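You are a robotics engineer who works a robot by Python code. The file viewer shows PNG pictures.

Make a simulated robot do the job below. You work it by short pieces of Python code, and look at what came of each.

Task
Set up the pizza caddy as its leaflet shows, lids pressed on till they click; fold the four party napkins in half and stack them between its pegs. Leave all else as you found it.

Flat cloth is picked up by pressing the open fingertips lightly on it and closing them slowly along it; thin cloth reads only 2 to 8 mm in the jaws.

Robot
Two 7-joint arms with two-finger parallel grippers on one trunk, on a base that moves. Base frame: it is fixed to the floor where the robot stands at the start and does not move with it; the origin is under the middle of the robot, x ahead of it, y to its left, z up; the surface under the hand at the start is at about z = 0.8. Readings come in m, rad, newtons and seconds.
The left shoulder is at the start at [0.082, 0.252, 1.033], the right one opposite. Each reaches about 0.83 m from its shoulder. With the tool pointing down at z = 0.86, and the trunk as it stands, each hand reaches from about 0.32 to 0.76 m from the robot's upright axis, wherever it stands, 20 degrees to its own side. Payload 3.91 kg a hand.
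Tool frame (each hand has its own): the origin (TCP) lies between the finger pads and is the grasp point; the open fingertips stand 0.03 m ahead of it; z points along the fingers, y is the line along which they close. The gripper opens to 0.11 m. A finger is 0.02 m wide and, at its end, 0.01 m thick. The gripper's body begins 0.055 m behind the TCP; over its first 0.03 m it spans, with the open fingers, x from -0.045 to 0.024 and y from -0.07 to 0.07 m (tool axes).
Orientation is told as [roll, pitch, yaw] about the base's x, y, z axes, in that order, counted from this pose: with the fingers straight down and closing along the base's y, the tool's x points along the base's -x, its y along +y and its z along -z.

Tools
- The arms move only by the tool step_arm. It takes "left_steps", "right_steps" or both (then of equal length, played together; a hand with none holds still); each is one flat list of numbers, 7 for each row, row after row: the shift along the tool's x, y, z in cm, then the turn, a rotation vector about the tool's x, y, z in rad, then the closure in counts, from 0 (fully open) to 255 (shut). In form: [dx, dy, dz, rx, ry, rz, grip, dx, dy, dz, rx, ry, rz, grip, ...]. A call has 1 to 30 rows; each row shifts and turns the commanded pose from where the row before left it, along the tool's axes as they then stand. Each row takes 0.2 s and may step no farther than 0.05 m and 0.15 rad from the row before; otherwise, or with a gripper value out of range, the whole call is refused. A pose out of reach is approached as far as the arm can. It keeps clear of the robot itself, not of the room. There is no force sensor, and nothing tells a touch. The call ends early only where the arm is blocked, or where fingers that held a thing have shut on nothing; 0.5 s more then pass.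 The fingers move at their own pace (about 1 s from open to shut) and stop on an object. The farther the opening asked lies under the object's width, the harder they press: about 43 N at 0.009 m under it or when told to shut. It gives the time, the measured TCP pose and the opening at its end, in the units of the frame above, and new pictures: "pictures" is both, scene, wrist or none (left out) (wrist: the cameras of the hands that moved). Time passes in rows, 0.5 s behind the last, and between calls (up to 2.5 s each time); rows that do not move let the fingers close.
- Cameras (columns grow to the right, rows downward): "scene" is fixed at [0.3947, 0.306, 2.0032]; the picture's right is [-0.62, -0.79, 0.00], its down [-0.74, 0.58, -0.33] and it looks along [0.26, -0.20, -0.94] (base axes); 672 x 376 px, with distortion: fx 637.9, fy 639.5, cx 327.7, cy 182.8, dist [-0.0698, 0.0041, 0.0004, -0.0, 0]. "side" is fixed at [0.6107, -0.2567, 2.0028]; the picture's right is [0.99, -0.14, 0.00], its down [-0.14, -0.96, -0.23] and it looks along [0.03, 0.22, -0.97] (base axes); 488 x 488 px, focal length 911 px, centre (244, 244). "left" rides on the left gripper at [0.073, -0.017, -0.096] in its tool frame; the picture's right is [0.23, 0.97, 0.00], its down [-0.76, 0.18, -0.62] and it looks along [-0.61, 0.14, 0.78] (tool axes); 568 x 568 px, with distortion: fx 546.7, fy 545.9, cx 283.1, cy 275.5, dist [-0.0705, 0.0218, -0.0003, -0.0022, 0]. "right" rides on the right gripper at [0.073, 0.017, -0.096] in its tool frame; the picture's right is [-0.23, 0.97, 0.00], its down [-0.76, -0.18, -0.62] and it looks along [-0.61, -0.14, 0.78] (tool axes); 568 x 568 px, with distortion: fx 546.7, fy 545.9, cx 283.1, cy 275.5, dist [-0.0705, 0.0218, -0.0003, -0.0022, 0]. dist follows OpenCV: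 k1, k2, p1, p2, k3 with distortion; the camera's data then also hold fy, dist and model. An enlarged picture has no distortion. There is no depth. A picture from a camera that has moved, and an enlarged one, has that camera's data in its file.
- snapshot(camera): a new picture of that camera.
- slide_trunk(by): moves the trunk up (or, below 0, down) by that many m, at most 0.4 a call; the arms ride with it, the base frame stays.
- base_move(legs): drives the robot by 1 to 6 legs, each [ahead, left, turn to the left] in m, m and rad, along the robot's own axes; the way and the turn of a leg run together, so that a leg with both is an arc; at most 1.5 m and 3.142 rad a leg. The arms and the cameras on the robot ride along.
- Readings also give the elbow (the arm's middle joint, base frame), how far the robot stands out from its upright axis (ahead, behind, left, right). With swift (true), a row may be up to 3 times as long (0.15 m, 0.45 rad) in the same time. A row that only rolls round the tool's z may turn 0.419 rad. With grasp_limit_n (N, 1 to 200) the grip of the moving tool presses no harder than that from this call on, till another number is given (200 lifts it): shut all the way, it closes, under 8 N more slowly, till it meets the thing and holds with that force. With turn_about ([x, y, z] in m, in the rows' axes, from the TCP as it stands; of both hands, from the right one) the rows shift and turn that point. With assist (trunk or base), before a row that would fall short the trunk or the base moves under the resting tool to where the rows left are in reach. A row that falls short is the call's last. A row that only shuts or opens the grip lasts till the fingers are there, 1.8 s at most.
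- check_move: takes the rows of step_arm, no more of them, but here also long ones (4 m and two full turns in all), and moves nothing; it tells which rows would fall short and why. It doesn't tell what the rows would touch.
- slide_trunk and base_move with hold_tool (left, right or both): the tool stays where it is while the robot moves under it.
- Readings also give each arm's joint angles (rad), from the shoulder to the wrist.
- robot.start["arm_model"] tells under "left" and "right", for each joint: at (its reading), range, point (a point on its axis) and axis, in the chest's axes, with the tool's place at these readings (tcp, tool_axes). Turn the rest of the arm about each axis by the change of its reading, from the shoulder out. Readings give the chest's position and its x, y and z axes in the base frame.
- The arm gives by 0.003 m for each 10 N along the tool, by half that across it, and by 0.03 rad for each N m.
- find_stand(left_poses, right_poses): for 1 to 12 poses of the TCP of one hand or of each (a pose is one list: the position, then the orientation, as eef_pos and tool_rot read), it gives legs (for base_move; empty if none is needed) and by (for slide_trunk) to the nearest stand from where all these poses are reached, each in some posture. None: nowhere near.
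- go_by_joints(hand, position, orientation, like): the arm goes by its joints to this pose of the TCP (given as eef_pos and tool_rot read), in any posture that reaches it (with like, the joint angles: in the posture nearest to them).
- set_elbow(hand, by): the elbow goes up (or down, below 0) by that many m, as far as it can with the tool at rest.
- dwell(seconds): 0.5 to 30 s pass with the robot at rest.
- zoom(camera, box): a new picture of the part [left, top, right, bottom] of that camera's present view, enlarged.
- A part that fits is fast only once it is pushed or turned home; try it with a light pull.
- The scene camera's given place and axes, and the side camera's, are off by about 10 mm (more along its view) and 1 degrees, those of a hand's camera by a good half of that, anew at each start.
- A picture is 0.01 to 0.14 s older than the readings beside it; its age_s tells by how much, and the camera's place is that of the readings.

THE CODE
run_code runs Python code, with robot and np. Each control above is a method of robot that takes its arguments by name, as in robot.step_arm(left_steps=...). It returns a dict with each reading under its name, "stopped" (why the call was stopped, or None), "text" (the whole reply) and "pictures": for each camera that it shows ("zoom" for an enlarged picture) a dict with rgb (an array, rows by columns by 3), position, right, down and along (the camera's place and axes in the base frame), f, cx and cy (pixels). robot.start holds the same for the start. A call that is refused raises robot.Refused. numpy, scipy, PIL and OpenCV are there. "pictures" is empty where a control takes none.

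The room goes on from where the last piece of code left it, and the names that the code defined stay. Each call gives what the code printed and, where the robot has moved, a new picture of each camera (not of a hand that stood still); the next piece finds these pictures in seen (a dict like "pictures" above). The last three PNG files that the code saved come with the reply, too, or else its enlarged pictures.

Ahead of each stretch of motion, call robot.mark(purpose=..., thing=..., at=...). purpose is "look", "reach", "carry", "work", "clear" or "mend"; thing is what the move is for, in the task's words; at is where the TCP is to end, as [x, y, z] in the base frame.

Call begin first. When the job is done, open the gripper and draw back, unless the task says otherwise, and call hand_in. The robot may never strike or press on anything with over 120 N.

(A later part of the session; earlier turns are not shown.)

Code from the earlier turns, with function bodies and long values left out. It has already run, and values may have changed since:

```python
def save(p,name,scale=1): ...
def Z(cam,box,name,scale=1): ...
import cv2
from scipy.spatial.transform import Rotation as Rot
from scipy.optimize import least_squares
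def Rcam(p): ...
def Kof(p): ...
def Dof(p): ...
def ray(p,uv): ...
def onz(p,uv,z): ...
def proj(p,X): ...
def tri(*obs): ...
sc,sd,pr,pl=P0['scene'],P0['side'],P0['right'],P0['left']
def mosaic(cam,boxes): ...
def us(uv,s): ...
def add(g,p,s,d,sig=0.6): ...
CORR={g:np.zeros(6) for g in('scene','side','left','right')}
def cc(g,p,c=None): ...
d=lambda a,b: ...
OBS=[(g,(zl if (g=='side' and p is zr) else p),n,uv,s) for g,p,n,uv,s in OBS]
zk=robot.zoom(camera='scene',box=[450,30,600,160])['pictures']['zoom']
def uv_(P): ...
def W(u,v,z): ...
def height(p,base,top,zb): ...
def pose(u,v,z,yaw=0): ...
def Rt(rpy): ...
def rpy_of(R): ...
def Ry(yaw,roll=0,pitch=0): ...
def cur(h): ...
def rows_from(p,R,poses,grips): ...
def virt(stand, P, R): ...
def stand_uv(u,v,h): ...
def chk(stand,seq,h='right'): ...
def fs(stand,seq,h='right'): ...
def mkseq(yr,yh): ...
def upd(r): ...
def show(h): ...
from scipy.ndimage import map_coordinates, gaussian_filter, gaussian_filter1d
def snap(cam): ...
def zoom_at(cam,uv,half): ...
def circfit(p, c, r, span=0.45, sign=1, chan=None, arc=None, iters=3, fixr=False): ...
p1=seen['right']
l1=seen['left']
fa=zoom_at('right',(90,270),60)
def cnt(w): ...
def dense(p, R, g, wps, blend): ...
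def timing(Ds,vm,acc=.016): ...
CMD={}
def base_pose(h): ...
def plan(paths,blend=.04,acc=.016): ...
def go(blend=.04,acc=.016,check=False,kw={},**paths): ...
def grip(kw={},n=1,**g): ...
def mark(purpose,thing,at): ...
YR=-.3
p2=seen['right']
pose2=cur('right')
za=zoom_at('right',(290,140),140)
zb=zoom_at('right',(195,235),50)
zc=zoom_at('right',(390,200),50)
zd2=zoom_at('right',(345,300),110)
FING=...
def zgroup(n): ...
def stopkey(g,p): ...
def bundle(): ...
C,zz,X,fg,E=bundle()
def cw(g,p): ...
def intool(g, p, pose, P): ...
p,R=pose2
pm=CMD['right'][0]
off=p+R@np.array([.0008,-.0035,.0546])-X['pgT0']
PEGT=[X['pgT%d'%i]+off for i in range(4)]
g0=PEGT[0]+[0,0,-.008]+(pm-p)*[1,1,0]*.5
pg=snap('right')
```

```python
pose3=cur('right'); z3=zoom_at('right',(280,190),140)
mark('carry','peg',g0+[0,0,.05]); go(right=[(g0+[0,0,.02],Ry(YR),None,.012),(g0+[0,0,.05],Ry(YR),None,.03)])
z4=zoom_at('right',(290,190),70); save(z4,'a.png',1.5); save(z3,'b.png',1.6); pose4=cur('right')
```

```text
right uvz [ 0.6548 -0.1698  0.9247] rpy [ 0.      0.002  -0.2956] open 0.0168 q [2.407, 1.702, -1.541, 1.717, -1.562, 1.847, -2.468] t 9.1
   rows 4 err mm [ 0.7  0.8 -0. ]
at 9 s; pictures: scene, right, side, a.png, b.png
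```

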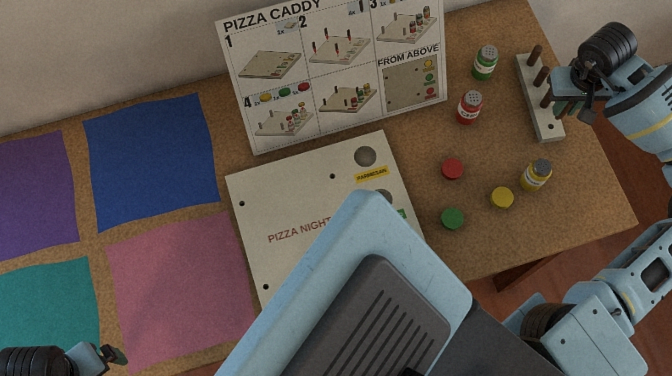

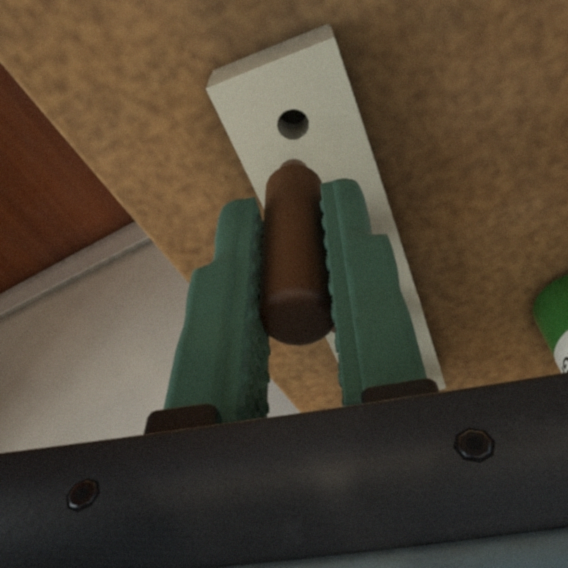

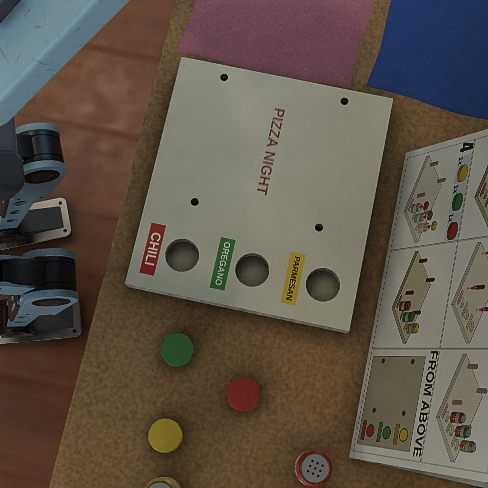

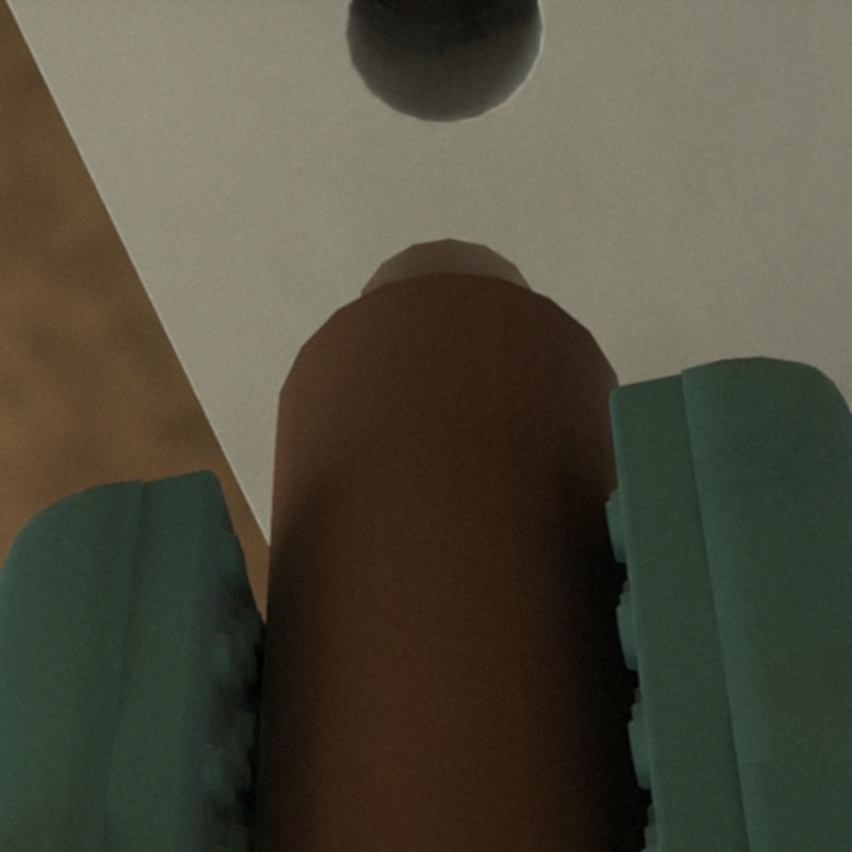

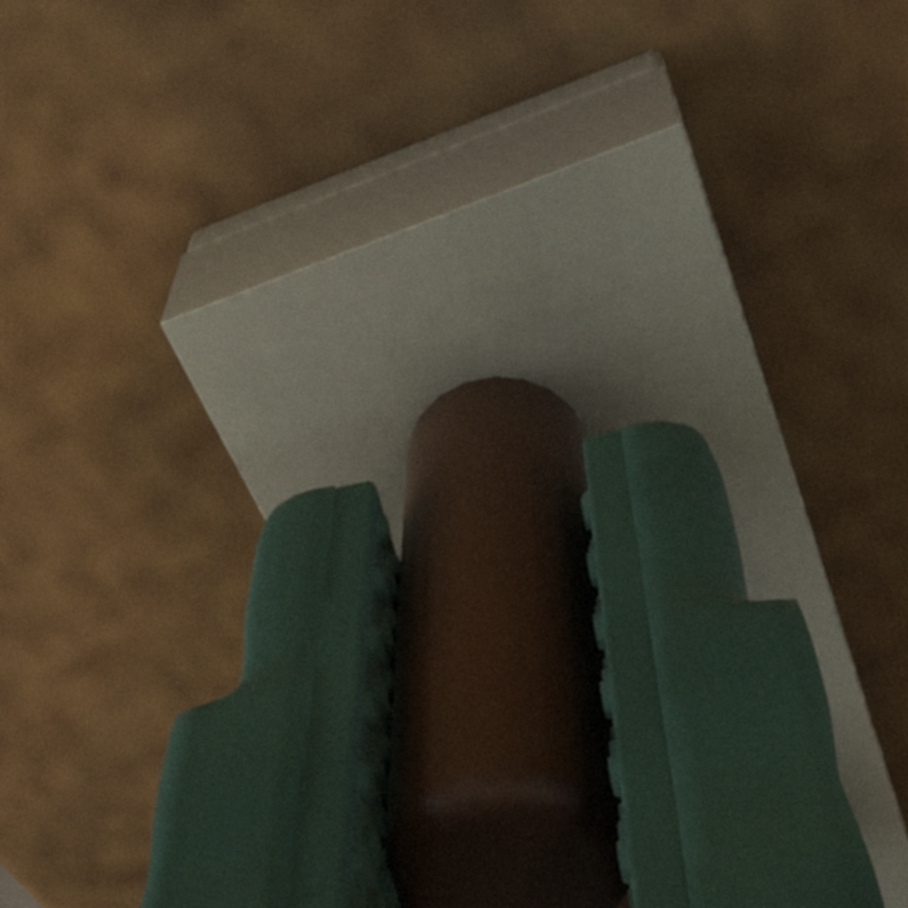

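```python
def tool(pose,P): return pose[1].T@(np.array(P)-pose[0])
def untool(pose,t): return pose[0]+pose[1]@np.array(t,float)
def zoom_pt(h,P,half):
    s=snap(h); return zoom_at(h,proj(cc(h,s),P)[0],half)
def holefit(h,P,r=.00553,half=47,**kw):
    zq=zoom_pt(h,P,half); q=cc(h,zq); c,rr,e,Ee=circfit(q,P,r,**kw)
    o=q['position']; return c,rr,e,o+(c-o)*r/rr,zq
def overlay(zq,h,circles,name,scale=1):
    im=np.ascontiguousarray(zq['rgb'].copy()); q=cc(h,zq); th=np.linspace(0,2*np.pi,48)
    for c,r,col in circles:
        for uv in proj(q,np.array(c)+r*np.c_[np.cos(th),np.sin(th),0*th]): cv2.circle(im,tuple(int(v) for v in np.round(uv)),1,col,-1)
    if name: save(im,name,scale)
    return im
c,rr,e,c2,zq=holefit('right',untool(pose4,[0,0,.1003]))
print('rack hole',tool(pose4,c),rr,e,tool(pose4,c2))
q4=cc('right',z4)
sh=[us(p,1.5) for p in[(283,388),(301,346),(333,316),(380,286),(440,272),(490,276),(546,297),(590,332),(617,378)]]
tp=[us(p,1.5) for p in[(362,293),(382,264),(412,245),(450,239),(486,245),(514,264),(530,287)]]
def arcfit(q,pose,pts,zt):
    P=np.array([tool(pose,onz(q,p,pose[0][2]-zt)) for p in pts])[:,:2]
    s=least_squares(lambda x:np.linalg.norm(P-x[:2],axis=1)-x[2],[0,0,.007]); return s.x
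for zt in(.047,.0493,.052): print('shoulder',zt,arcfit(q4,pose4,sh,zt))
for zt in(.060,.063,.066,.069): print('tip',zt,arcfit(q4,pose4,tp,zt))
```

```text
rack hole [-0.001  -0.0006  0.1003] 0.006212975581400878 2.1039692403391173e-05 [0.0081 0.0013 0.0781]
shoulder 0.047 [-0.0002 -0.0004  0.0089]
shoulder 0.0493 [-0.0015 -0.0007  0.009 ]
shoulder 0.052 [-0.0029 -0.001   0.0092]
tip 0.06 [-0.0007 -0.0006  0.0049]
tip 0.063 [-0.0022 -0.0009  0.005 ]
tip 0.066 [-0.0037 -0.0012  0.0051]
tip 0.069 [32.6373  6.3945 33.2596]
at 9 s; pictures: 086_zoom.png
```

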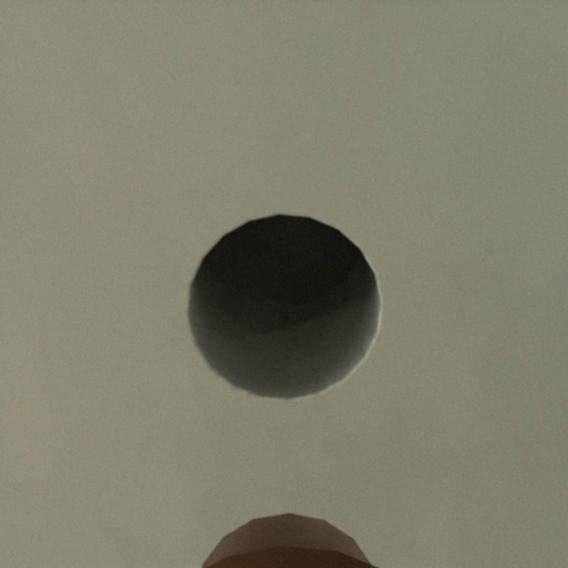

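```python
PEGAX=np.array([-.0012,-.0006,.049]); YH=.36
def hover_for(hole,R,ax,gap): return hole-R@np.array([ax[0],ax[1],ax[2]+gap])
h1=hover_for(X['hFL'],Ry(YH),PEGAX,.025)
path=[(g0+[0,0,.095],Ry(YR)),(np.r_[h1[:2],.965],Ry(YH)),(h1,Ry(YH),None,.03)]
print(go(right=path,check=True))
mark('carry','peg',h1); go(right=path,blend=.05)
pose5=cur('right'); s5=snap('right')
P=onz(cc('right',s5),proj(cc('right',s5),X['hFL'])[0],X['hFL'][2])
z5=zoom_at('right',(290,160),60); save(z5,'a.png',1.5)
```

```text
(19, 'every row is in reach')
right uvz [0.6846 0.4724 0.9024] rpy [-0.002   0.      0.3564] open 0.0168 q [2.292, 0.086, -1.604, 1.025, -1.45, 1.62, -2.197] t 13.3
   rows 19 err mm [ 0.3  0.8 -0.3]
at 13 s; pictures: scene, right, side, a.png
```

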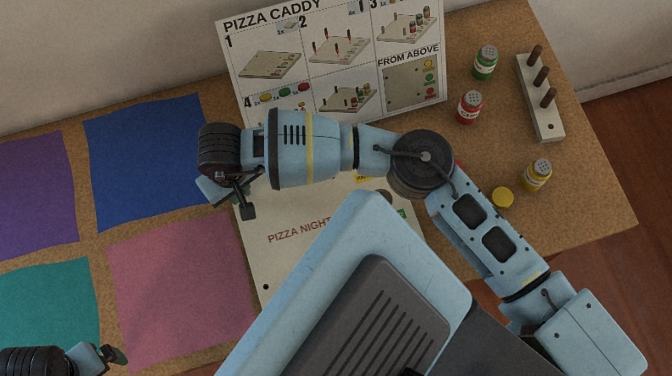

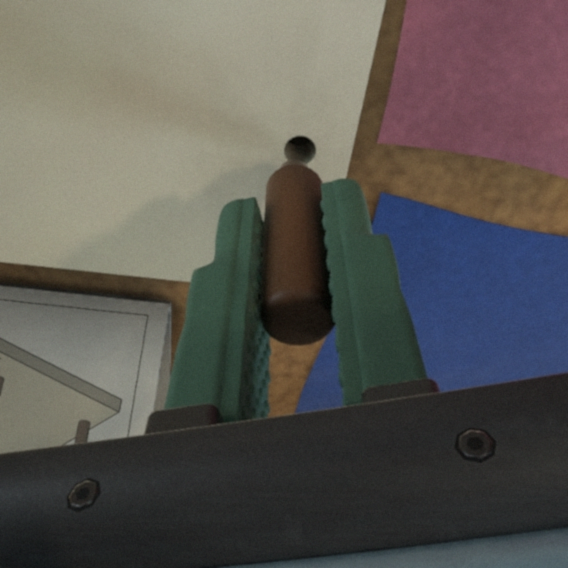

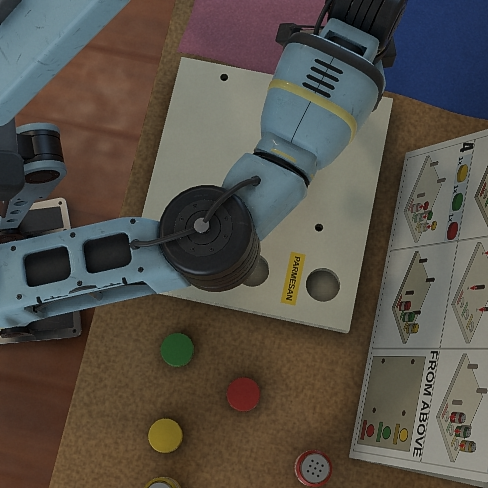

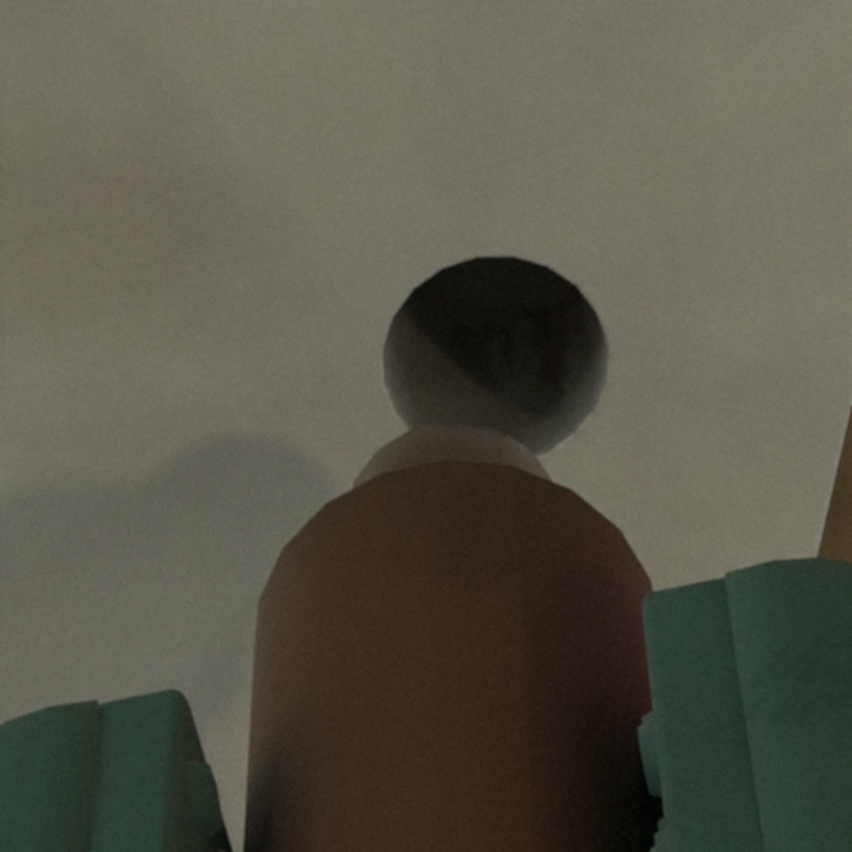

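```python
q5=cc('right',z5); c0=onz(q5,us((495,360),1.5),X['hFL'][2])
c,rr,e,Ee=circfit(q5,c0,.0055,span=.25); o=q5['position']; c2=o+(c-o)*.00553/rr
print('hole',tool(pose5,c),rr,e,'by radius',tool(pose5,c2))
overlay(z5,'right',[(c,rr,(0,255,0)),(untool(pose5,PEGAX),.009,(255,0,0)),(untool(pose5,[-.0012,-.0006,.061]),.005,(255,255,0))],'a.png',1.5)
# depth check from board edge and napkin corners
for n,uv in dict(pinkFR=(378,142),blueNR=(381,192)).items(): print(n,uv_(onz(cc('right',s5),uv,X[n][2])-X[n]))
print('hole',uv_(c-X['hFL']))
```

```text
hole [0.0005 0.0026 0.0737] 0.005500283417956406 2.9262732991099626e-05 by radius [0.0001 0.0025 0.0746]
pinkFR [-0.0025  0.0019  0.    ]
blueNR [-0.0028  0.0023  0.    ]
hole [-0.0024  0.003   0.    ]
at 13 s; pictures: a.png
```

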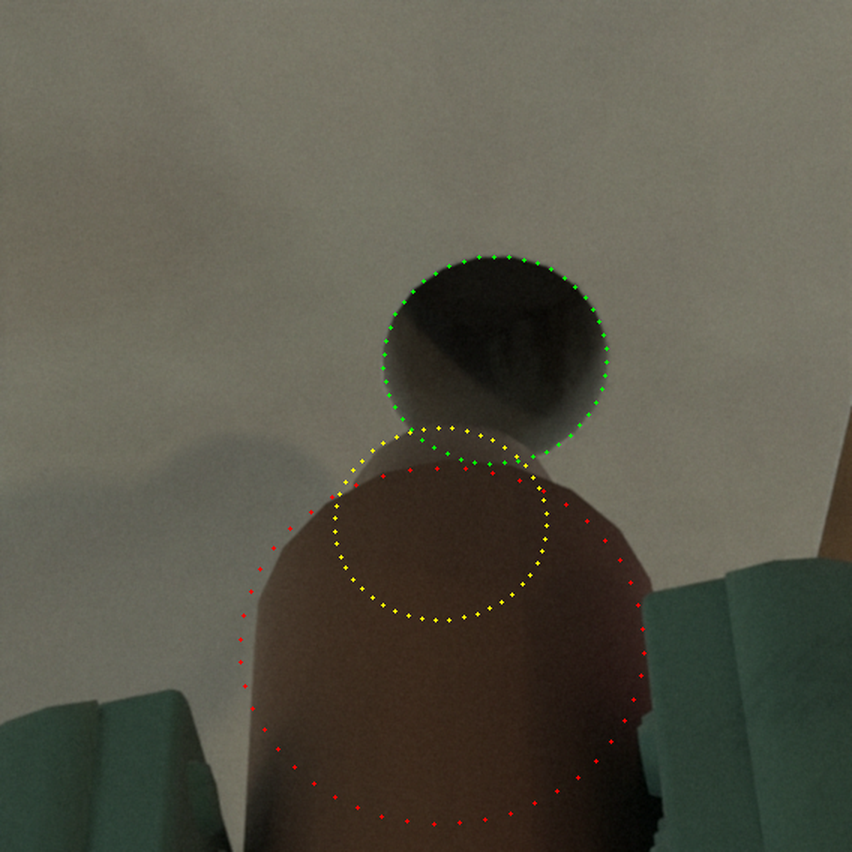

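```python
def ext(pairs):
    return np.mean([tool(ps,p['position']) for p,ps in pairs],0),Rot.from_matrix([ps[1].T@Rcam(p) for p,ps in pairs]).mean().as_matrix()
st0=lambda h:(np.array(robot.start[h+'_eef_pos']),Rt(robot.start[h+'_tool_rot']))
EXT={'right':ext([(pr,st0('right')),(fa,FING[0][2]),(p2,pose2),(z3,pose3),(z4,pose4),(z5,pose5)])}
M=np.diag([1.,-1,1]); Rl=M@EXT['right'][1]@np.diag([-1.,1,1]); EXT['left']=(M@EXT['right'][0],Rl); print(EXT, ext([(pl,st0('left'))]))
def campose(h,p):
    R=Rcam(p)@EXT[h][1].T; return np.array(p['position'])-R@EXT[h][0],R
def edgefit(q,c,r,arc,span=.2,sign=1,fixr=True,**kw): return circfit(q,c,r,span=span,arc=arc,sign=sign,fixr=fixr,**kw)
def peg_vs_hole(zq,zsh,hole_z,h='right',name='a.png',hole_guess=None):
    q=cc(h,zq); ps=campose(h,zq); yaw=np.arctan2(ps[1][1,0],ps[1][0,0])
    s,_,e1,_=edgefit(q,untool(ps,[PEGAX[0],PEGAX[1],zsh]),.009,(yaw-1.3,yaw+.9),sign=0,span=.12)
    ts=tool(ps,s)
    t,_,e2,_=edgefit(q,untool(ps,[ts[0],ts[1],zsh+.012]),.005,(yaw-.9,yaw+.5),sign=0,span=.15)
    g=untool(ps,[ts[0],ts[1],ps[0][2]-hole_z]) if hole_guess is None else onz(q,hole_guess,hole_z)
    c,rr,e,_=circfit(q,g,.0055,span=.5,arc=(yaw-2.3,yaw+2.0))
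    c,rr,e,_=circfit(q,c,.0055,span=.15,arc=(yaw-2.3,yaw+2.0)); o=q['position']; c2=o+(c-o)*.00551/rr
    print('shoulder',ts,'tip',tool(ps,t),'hole',tool(ps,c),round(rr,5),'by radius',tool(ps,c2),'res',np.round([e1,e2,e],5))
    overlay(zq,h,[(c,rr,(0,255,0)),(s,.009,(255,0,0)),(t,.005,(255,255,0))],name)
    return ts,tool(ps,t),tool(ps,c),tool(ps,c2),ps
ts,tt,tc,tc2,ps=peg_vs_hole(z5,.049,X['hFL'][2])
ps4=campose('right',z4); print(arcfit(q4,ps4,sh,.049),tool(ps4,circfit(cc('right',zq),untool(pose4,[0,0,.1003]),.0062)[0]))
```

```text
{'right': (array([ 0.0736,  0.0167, -0.095 ]), array([[-0.2265, -0.7618, -0.6069],
       [ 0.974 , -0.1774, -0.1409],
       [-0.0003, -0.623 ,  0.7822]])), 'left': (array([ 0.0736, -0.0167, -0.095 ]), array([[ 0.2265, -0.7618, -0.6069],
       [ 0.974 ,  0.1774,  0.1409],
       [ 0.0003, -0.623 ,  0.7822]]))} (array([ 0.0729, -0.0171, -0.0962]), array([[ 0.2278, -0.762 , -0.6062],
       [ 0.9737,  0.1788,  0.1411],
       [ 0.0009, -0.6224,  0.7827]]))
shoulder [-0.0013 -0.0002  0.049 ] tip [-0.0014 -0.0003  0.061 ] hole [0.0001 0.0023 0.0738] 0.00551 by radius [0.0002 0.0023 0.0736] res [0.     0.0001 0.    ]
[-0.0013 -0.0003  0.009 ] [-0.0009 -0.0002  0.1002]
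at 13 s; pictures: a.png
```

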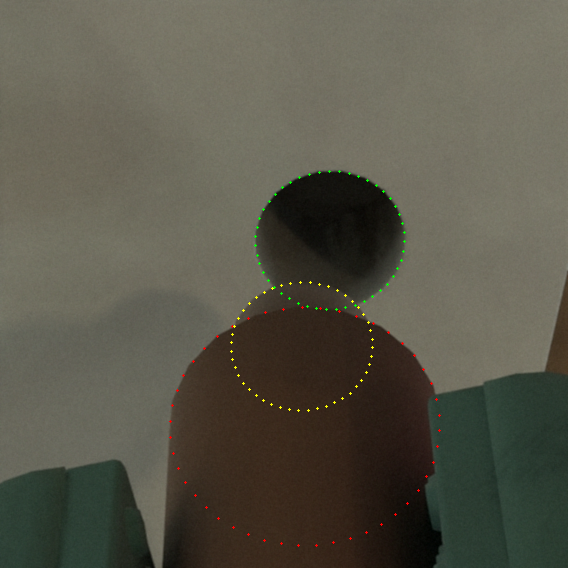

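```python
def nudge(h,t,v=.02,g=None,dR=None):
    p,R=CMD[h]; return go(**{h:[(p+R@np.array(t,float),R if dR is None else dR,g,v)]})
dd=[.0013,.0026,.0098]
mark('carry','peg',untool(CMD['right'],dd)); nudge('right',dd)
z6=zoom_at('right',(290,165),50); ts,tt,tc,tc2,ps=peg_vs_hole(z6,.049,X['hFL'][2]); save(z6,'b.png')
```

```text
right uvz [0.6821 0.4747 0.8921] rpy [0.     0.     0.3654] open 0.0168 q [2.276, 0.082, -1.609, 1.031, -1.459, 1.604, -2.197] t 14.0
   rows 2 err mm [-0.1  1.2 -0.8]
shoulder [-0.0013 -0.0002  0.049 ] tip [-0.0013 -0.0003  0.061 ] hole [-0.0014 -0.001   0.0636] 0.00569 by radius [ 0.0011 -0.0005  0.0585] res [0.     0.     0.0001]
at 14 s; pictures: scene, right, side, a.png, b.png
```

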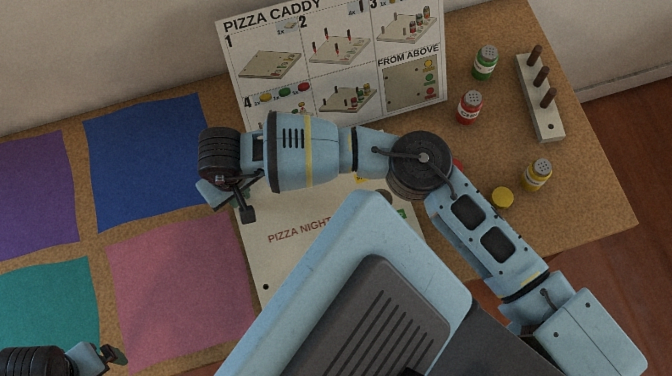

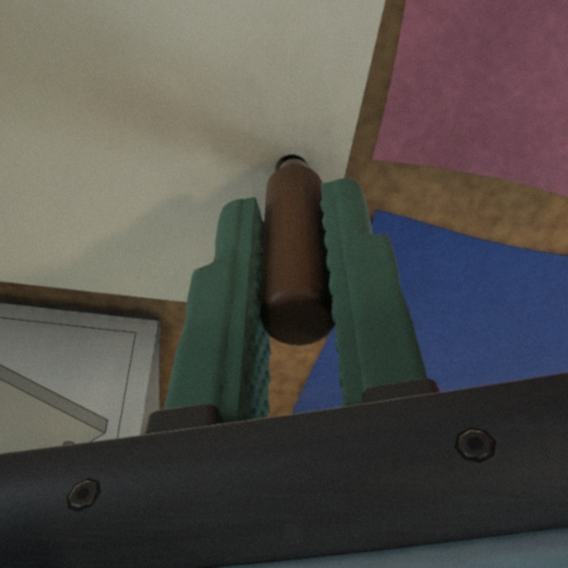

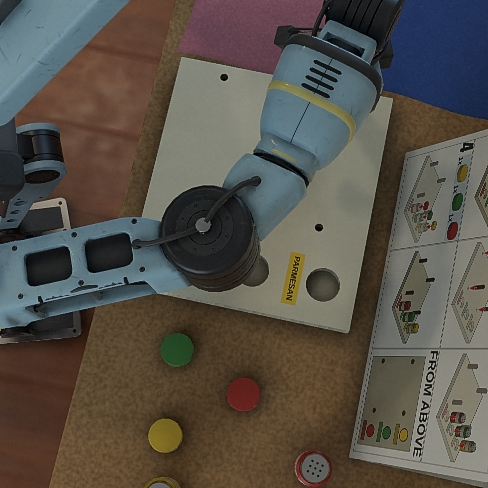

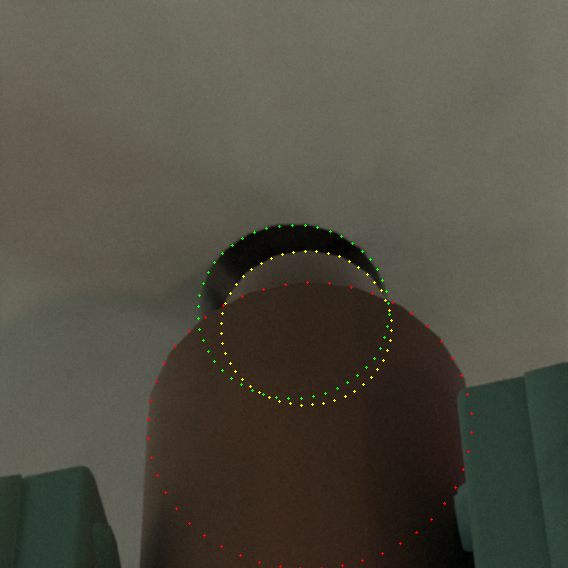

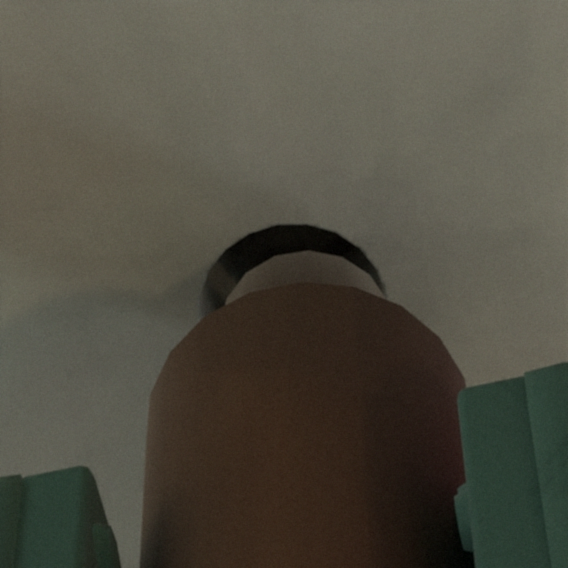

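```python
p,R=CMD['right']; a=p+R@np.array([0,-.0006,.0012]); b=p+R@np.array([0,-.0006,.0146+.006])
mark('work','peg',b); go(right=[(a,R,None,.002),(b,R,None,.006)],blend=.0005)
z7=zoom_at('right',(290,175),60); save(z7,'b.png'); print(campose('right',z7)[0][2]-X['hFL'][2])
```

```text
right uvz [0.683  0.4748 0.8758] rpy [ 0.     -0.004   0.3634] open 0.0168 q [2.25, 0.086, -1.62, 1.038, -1.477, 1.576, -2.192] t 15.1
   rows 4 err mm [0.7 1.8 3.5]
0.04704445811757174
at 15 s; pictures: scene, right, side, b.png
```

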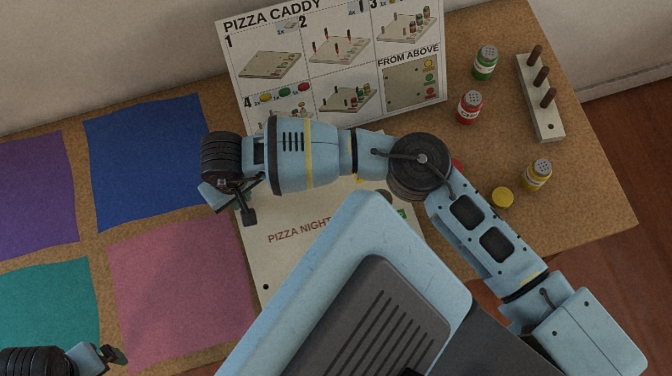

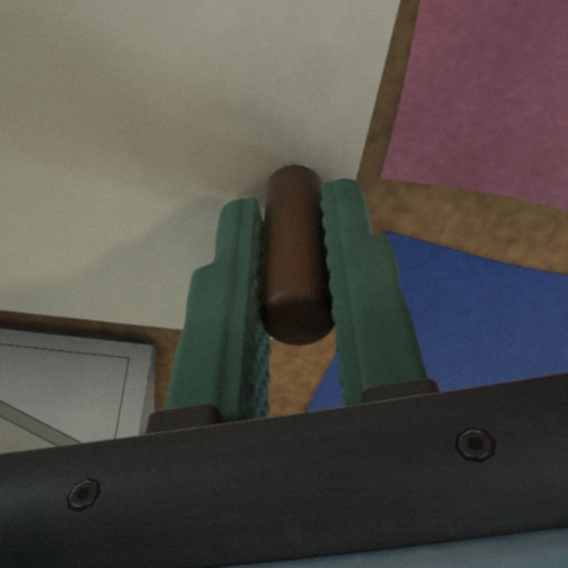

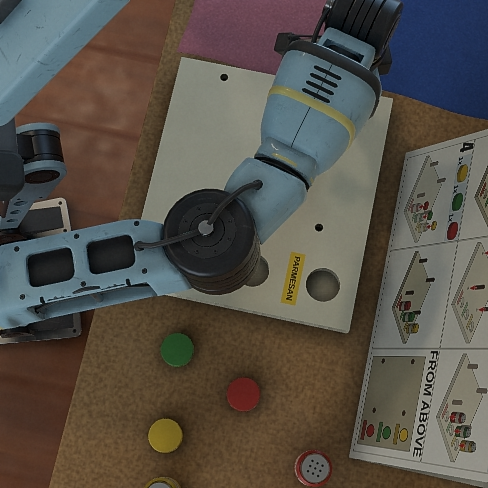

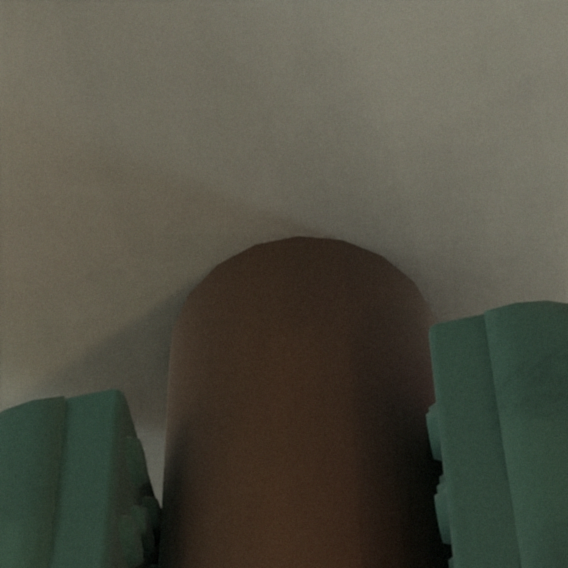

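```python
mark('work','peg',untool(CMD['right'],[0,0,.006])); nudge('right',[0,0,.006],v=.004)
z8=zoom_at('right',(290,175),60); s8=snap('right')
ps=campose('right',z8); q=cc('right',z8); yaw=np.arctan2(ps[1][1,0],ps[1][0,0])
print(ps[0][2]-X['hFL'][2],tool(ps,edgefit(q,untool(ps,[-.0013,-.0002,.049]),.009,(yaw-1.3,yaw+.9),sign=0,span=.15)[0]))
```

```text
right uvz [0.683  0.4747 0.8757] rpy [ 0.003  -0.005   0.3624] open 0.0168 q [2.248, 0.087, -1.618, 1.038, -1.478, 1.574, -2.194] t 15.6
   rows 2 err mm [0.6 1.6 9.4]
0.046915990255964934 [-0.0014 -0.0002  0.049 ]
at 16 s; pictures: scene, side, 099_zoom.png
```

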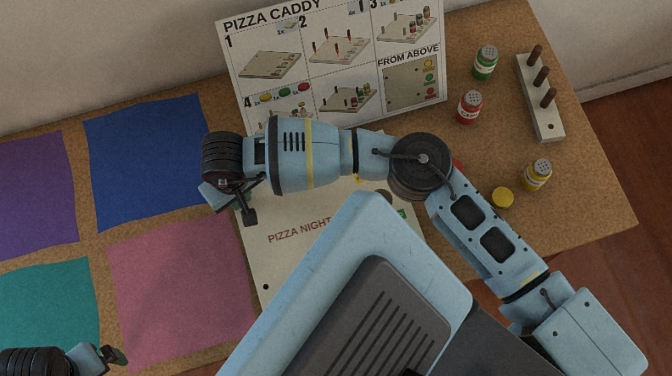

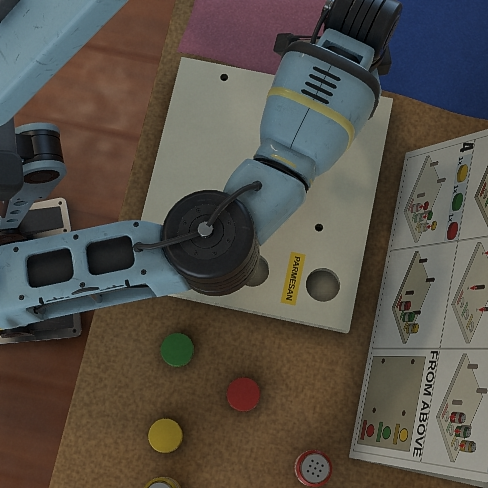

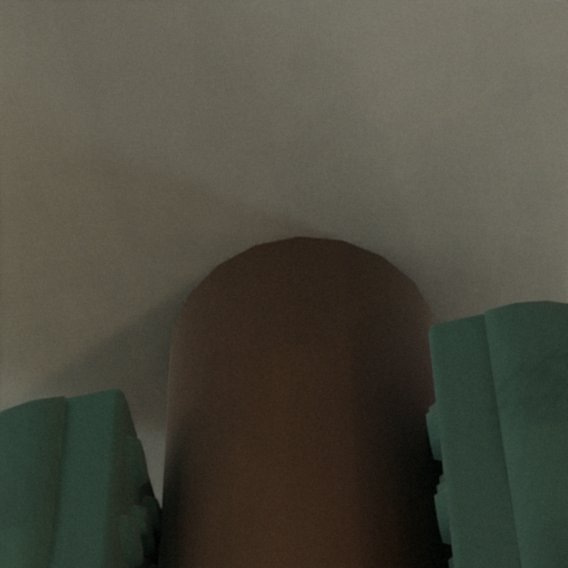

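```python
zseat=cur('right')[0][2]; p,R=CMD['right']; t=np.r_[p[:2],zseat+.0028]
mark('work','peg',t); go(right=[(t,R,None,.008)])
s9=snap('right'); z9=zoom_at('right',(290,175),60)
def flow(a,b,boxes):
    out=[]
    for x0,y0,x1,y1 in boxes:
        A=cv2.cvtColor(a['rgb'],cv2.COLOR_RGB2GRAY)[y0:y1,x0:x1].astype(np.float32);B=cv2.cvtColor(b['rgb'],cv2.COLOR_RGB2GRAY)[y0:y1,x0:x1].astype(np.float32)
        Wm=np.eye(2,3,dtype=np.float32)
        try: _,Wm=cv2.findTransformECC(A,B,Wm,cv2.MOTION_TRANSLATION,(3,100,1e-5),None,5); out.append(Wm[:,2].round(2))
        except Exception as e: out.append(None)
    return out
print(flow(s8,s9,[(390,120,560,300),(0,290,150,400),(440,410,510,480)]))
save(np.hstack([s8['rgb'],s9['rgb']]),'a.png')
```

```text
right uvz [0.683  0.4747 0.8775] rpy [-0.002  -0.002   0.3644] open 0.0168 q [2.253, 0.086, -1.618, 1.04, -1.477, 1.581, -2.192] t 16.5
   rows 2 err mm [ 0.6  1.6 -1. ]
[array([ 0.01, -1.02], dtype=float32), array([ 1.18, -3.1 ], dtype=float32), array([ 0.02, -0.01], dtype=float32)]
at 16 s; pictures: scene, side, a.png
```

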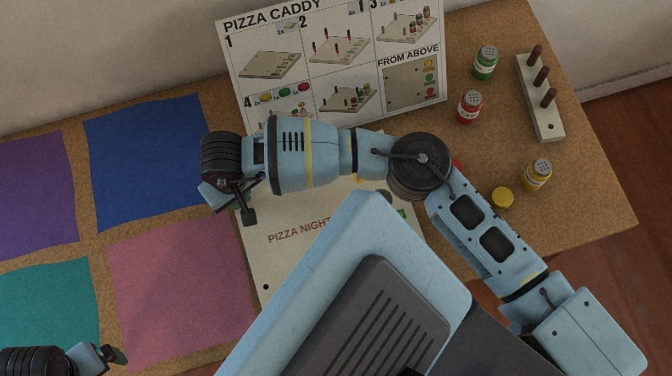

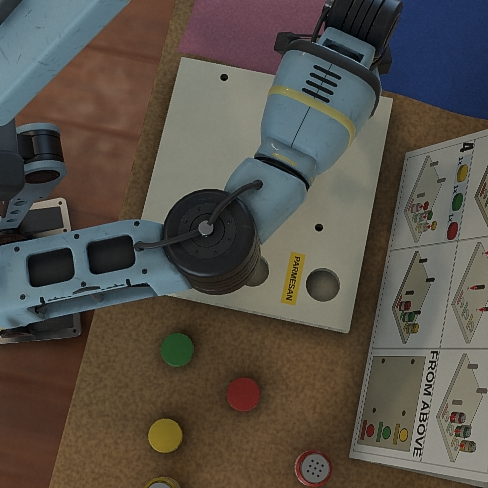

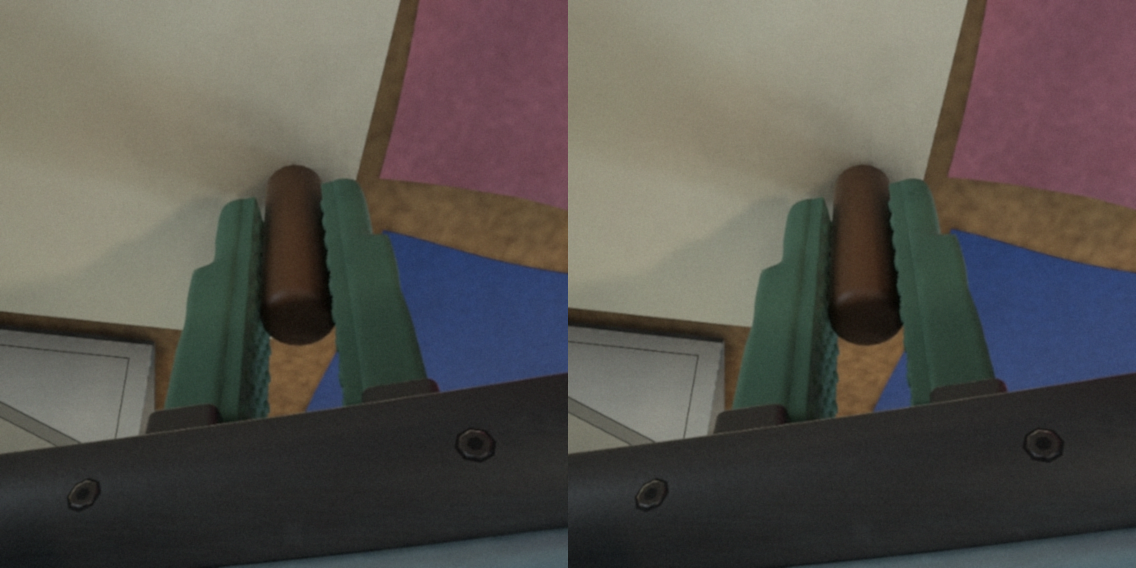

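```python
def gray(p,s=1.0): return gaussian_filter(cv2.cvtColor(p['rgb'],cv2.COLOR_RGB2GRAY).astype(np.float32),s)
def edge_line(p,a,b,half=5,n=25):
    im=gray(p); a=np.array(a,float);b=np.array(b,float); t=(b-a)/np.linalg.norm(b-a); nn=np.array([-t[1],t[0]]); ss=np.linspace(-half,half,101); out=[]
    for k in np.linspace(0,1,n):
        P=a+(b-a)*k+ss[:,None]*nn; v=map_coordinates(im,[P[:,1],P[:,0]],order=3); g=np.abs(np.gradient(v)); i=g.argmax(); w=g*(np.abs(ss-ss[i])<1.5); out.append(a+(b-a)*k+nn*(w@ss/w.sum()))
    return np.array(out)
def cam_motion(a,b,pts,zs_,h='right'):
    A=gray(a).astype(np.uint8);B=gray(b).astype(np.uint8); p0=np.array(pts,np.float32)[:,None]
    p1,st,_=cv2.calcOpticalFlowPyrLK(A,B,p0,None,winSize=(21,21),maxLevel=2,criteria=(3,60,.001))
    qa=cc(h,a); P=np.array([onz(qa,u,z) for u,z in zip(pts,zs_)])
    s=least_squares(lambda x:np.r_[((proj(cc(h,a,CORR[h]+x),P)-p1[:,0])/.2).ravel(),x[:3]/.003,x[3:]/.008],np.zeros(6),x_scale=.001,loss='soft_l1')
    return qa,cc(h,a,CORR[h]+s.x),np.abs(s.fun[:-6]).mean()*.2
pts=[(400,205),(440,210),(480,220),(520,230),(550,245),(385,230),(383,178),(290,380),(300,360),(285,400),(500,190),(470,250),(540,268),(153,346),(127,357),(60,350),(95,437)]
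zs_=[.802]*13+[.812,.82,.82,.86]
qa,qb,e=cam_motion(s8,s9,pts[:15],zs_[:15]); print('cam moved',uv_(qb['position']-qa['position']),e)
for a,b in[((10,314),(170,329)),((397,10),(360,170))]:
    Ea=edge_line(s8,a,b);Eb=edge_line(s9,a,b)
    Pa=np.array([uv_(onz(qa,u,.8287)) for u in Ea]); k=0 if a[0]==10 else 1
    for dz in(0,.001,.002):
        Pb=np.array([uv_(onz(qb,u,.8287+dz)) for u in Eb]); print(k,dz,np.median(Pb[:,k]-Pa[:,k])*1000)
save(np.hstack([z8['rgb'],z9['rgb']]),'a.png')
```

```text
cam moved [-0.0001  0.0032  0.0019] 0.6559200300522804
0 0 0.5269866057645567
0 0.001 -0.45627574317474995
0 0.002 -1.4395380921138345
1 0 0.7630363552636465
1 0.001 0.5650156982511811
1 0.002 0.36699504123871574
at 16 s; pictures: a.png
```

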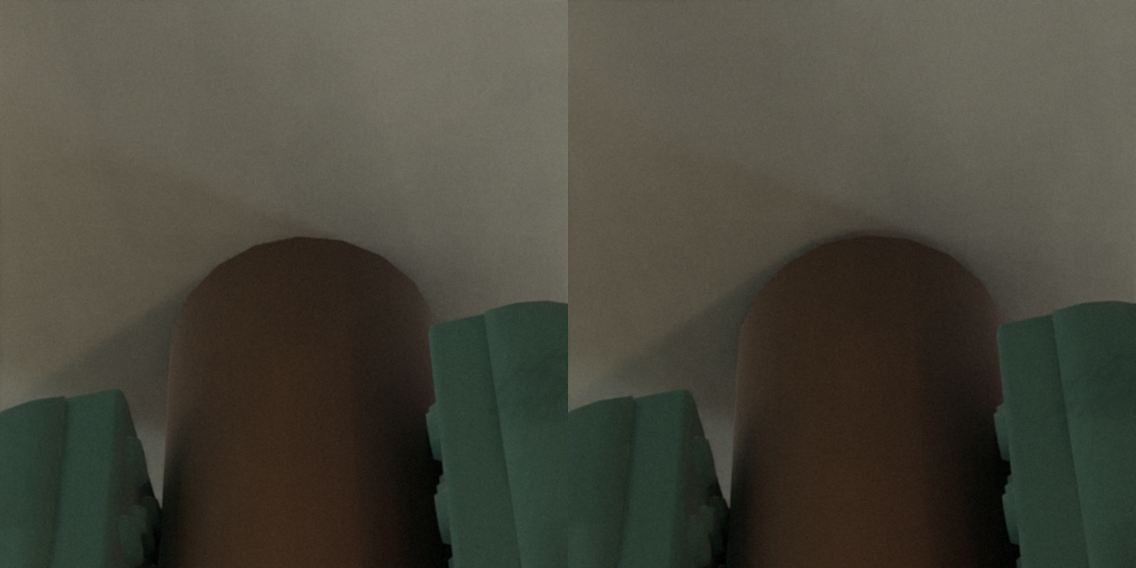

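```python
sdA=robot.zoom(camera='side',box=[150,30,410,290])['pictures']['zoom']
p,R=CMD['right']; t=p+[0,0,.003]
mark('work','peg',t); go(right=[(t,R,None,.004)])
s10=snap('right'); z10=zoom_at('right',(290,175),60)
qa,qb,e=cam_motion(s9,s10,pts[:15],zs_[:15]); print('cam moved',uv_(qb['position']-qa['position']),e)
for a,b in[((10,312),(170,327)),((397,10),(360,170))]:
    Ea=edge_line(s9,a,b,7);Eb=edge_line(s10,a,b,7); print(np.median(Eb-Ea,0))
save(np.hstack([z9['rgb'],z10['rgb']]),'a.png');save(np.hstack([s9['rgb'],s10['rgb']]),'b.png')
```

```text
right uvz [0.6829 0.4746 0.8816] rpy [-0.002  -0.002   0.3644] open 0.0168 q [2.258, 0.086, -1.614, 1.038, -1.473, 1.588, -2.192] t 17.0
   rows 1 err mm [0.5 1.6 0.1]
cam moved [-0.0191  0.0336 -0.0695] 54.675880712093765
[-0.828   8.8321]
[-3.2675 -0.7556]
at 17 s; pictures: scene, right, side, a.png, b.png
```

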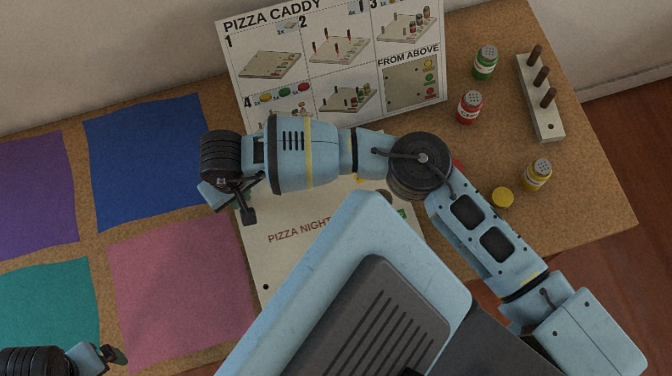

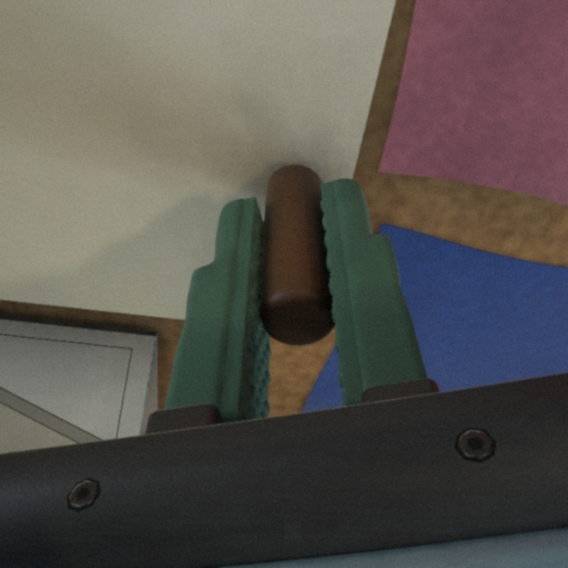

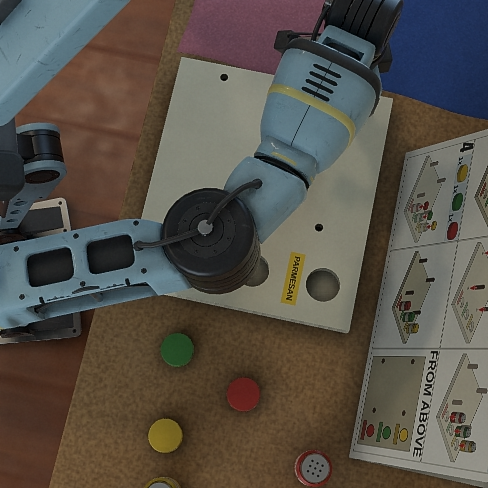

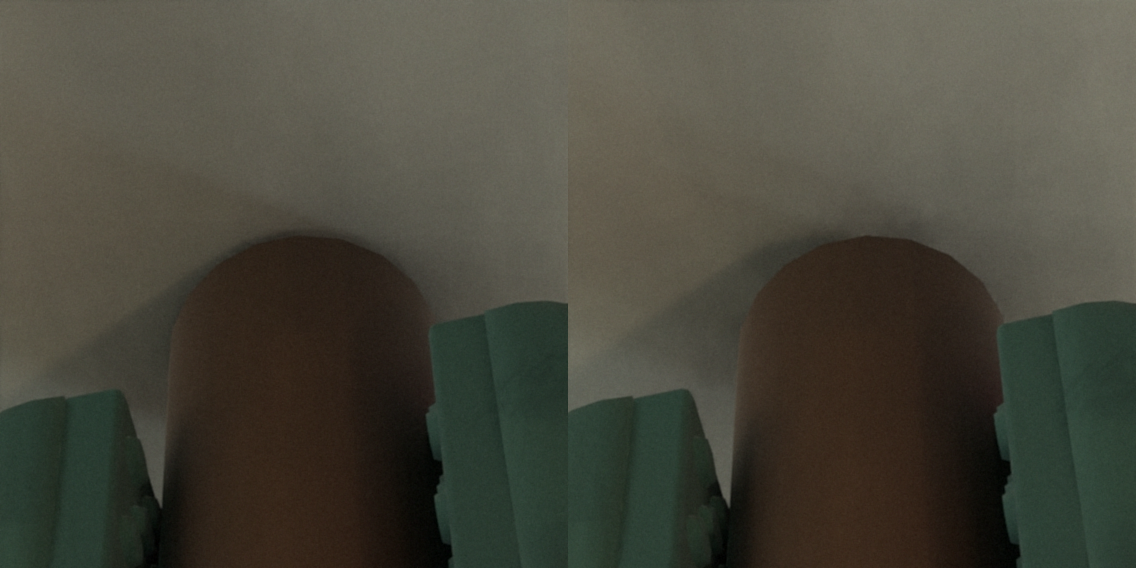

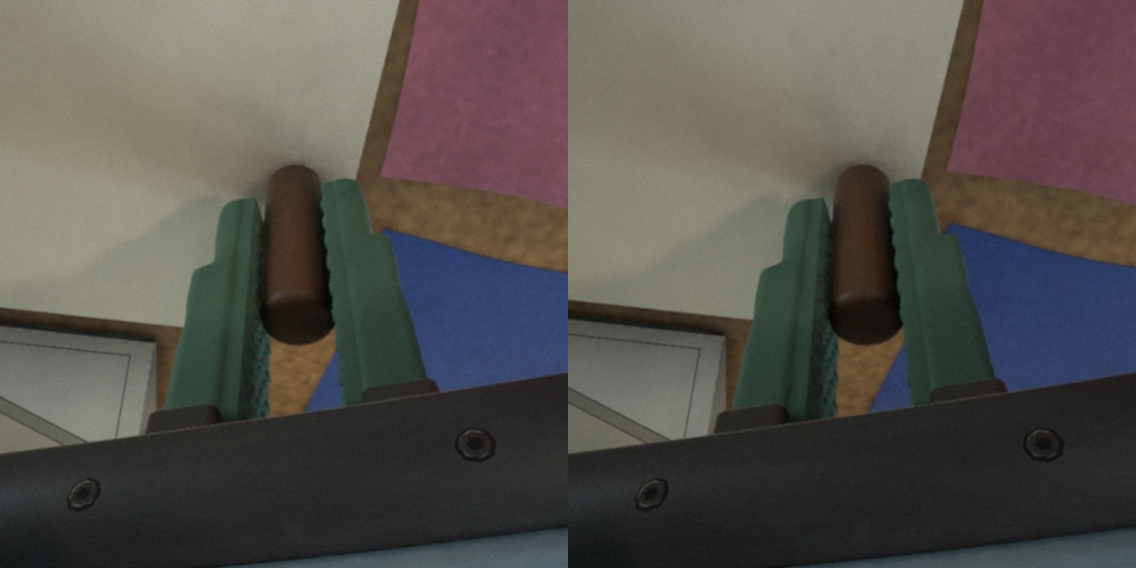

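```python
p,R=CMD['right']; t=np.r_[p[:2],zseat+.017]
mark('mend','peg',t); go(right=[(t,R,None,.008)])
z11=zoom_at('right',(290,165),50); ts,tt,tc,tc2,ps=peg_vs_hole(z11,.049,X['hFL'][2]-.002)
```

```text
right uvz [0.6822 0.4749 0.8927] rpy [0.002  0.002  0.3654] open 0.0168 q [2.274, 0.082, -1.606, 1.031, -1.461, 1.606, -2.199] t 17.8
   rows 2 err mm [-0.2  1.8  0. ]
shoulder [-0.0013 -0.0002  0.049 ] tip [-0.0013 -0.0003  0.061 ] hole [-0.0031 -0.0012  0.0659] 0.00572 by radius [-0.     -0.0005  0.0598] res [0. 0. 0.]
at 18 s; pictures: scene, right, side, a.png
```

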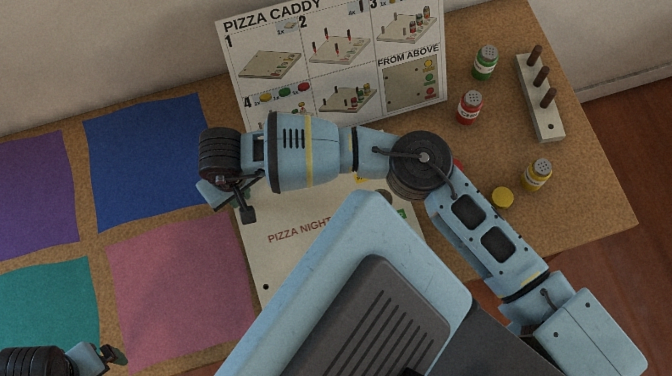

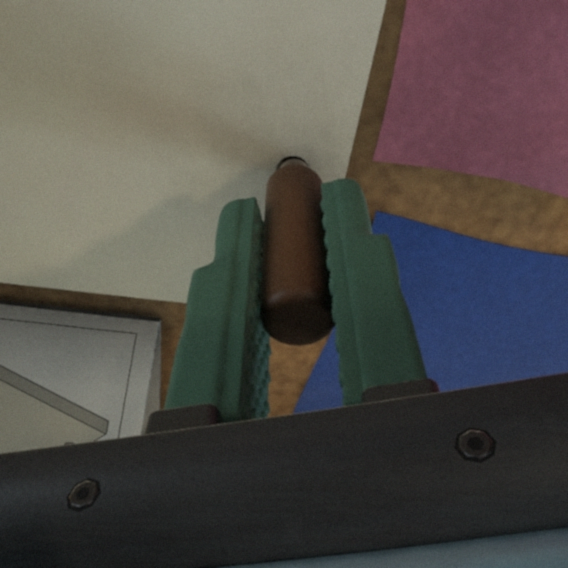

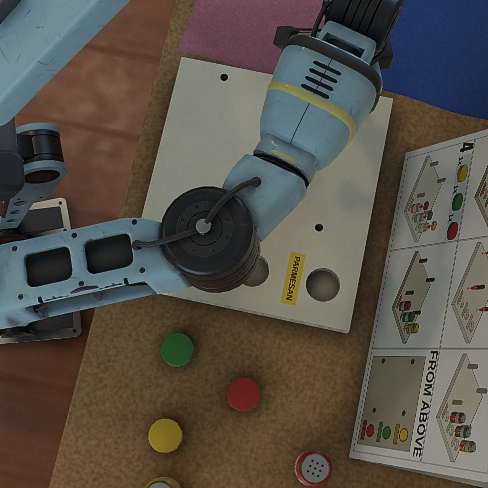

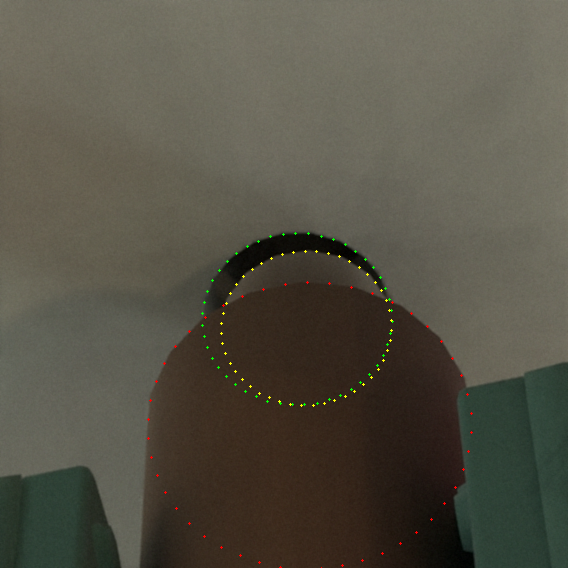

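```python
p,R=CMD['right']; a=p+R@np.array([-.0004,-.0007,.001]); b=np.r_[a[:2],zseat]
mark('work','peg',b+[0,0,-.015]); go(right=[(a,R,None,.002),(b,R,None,.006)],blend=.0005)
zA=zoom_at('right',(290,175),60); print(campose('right',zA)[0][2])
go(right=[(b+[0,0,-.015],R,None,.005)])
zB=zoom_at('right',(290,175),60); sB=snap('right'); print(campose('right',zB)[0][2])
save(np.hstack([zA['rgb'],zB['rgb']]),'a.png')
```

```text
right uvz [0.6834 0.4742 0.8759] rpy [0.     0.     0.3634] open 0.0168 q [2.248, 0.087, -1.616, 1.038, -1.478, 1.581, -2.196] t 18.9
   rows 4 err mm [0.4 1.6 0.2]
0.8757522131601003
right uvz [0.6831 0.474  0.8758] rpy [ 0.004  -0.005   0.3644] open 0.0168 q [2.244, 0.087, -1.614, 1.035, -1.482, 1.576, -2.197] t 19.9
   rows 4 err mm [ 0.1  1.5 15.1]
0.8755284870887666
at 20 s; pictures: scene, right, side, a.png
```

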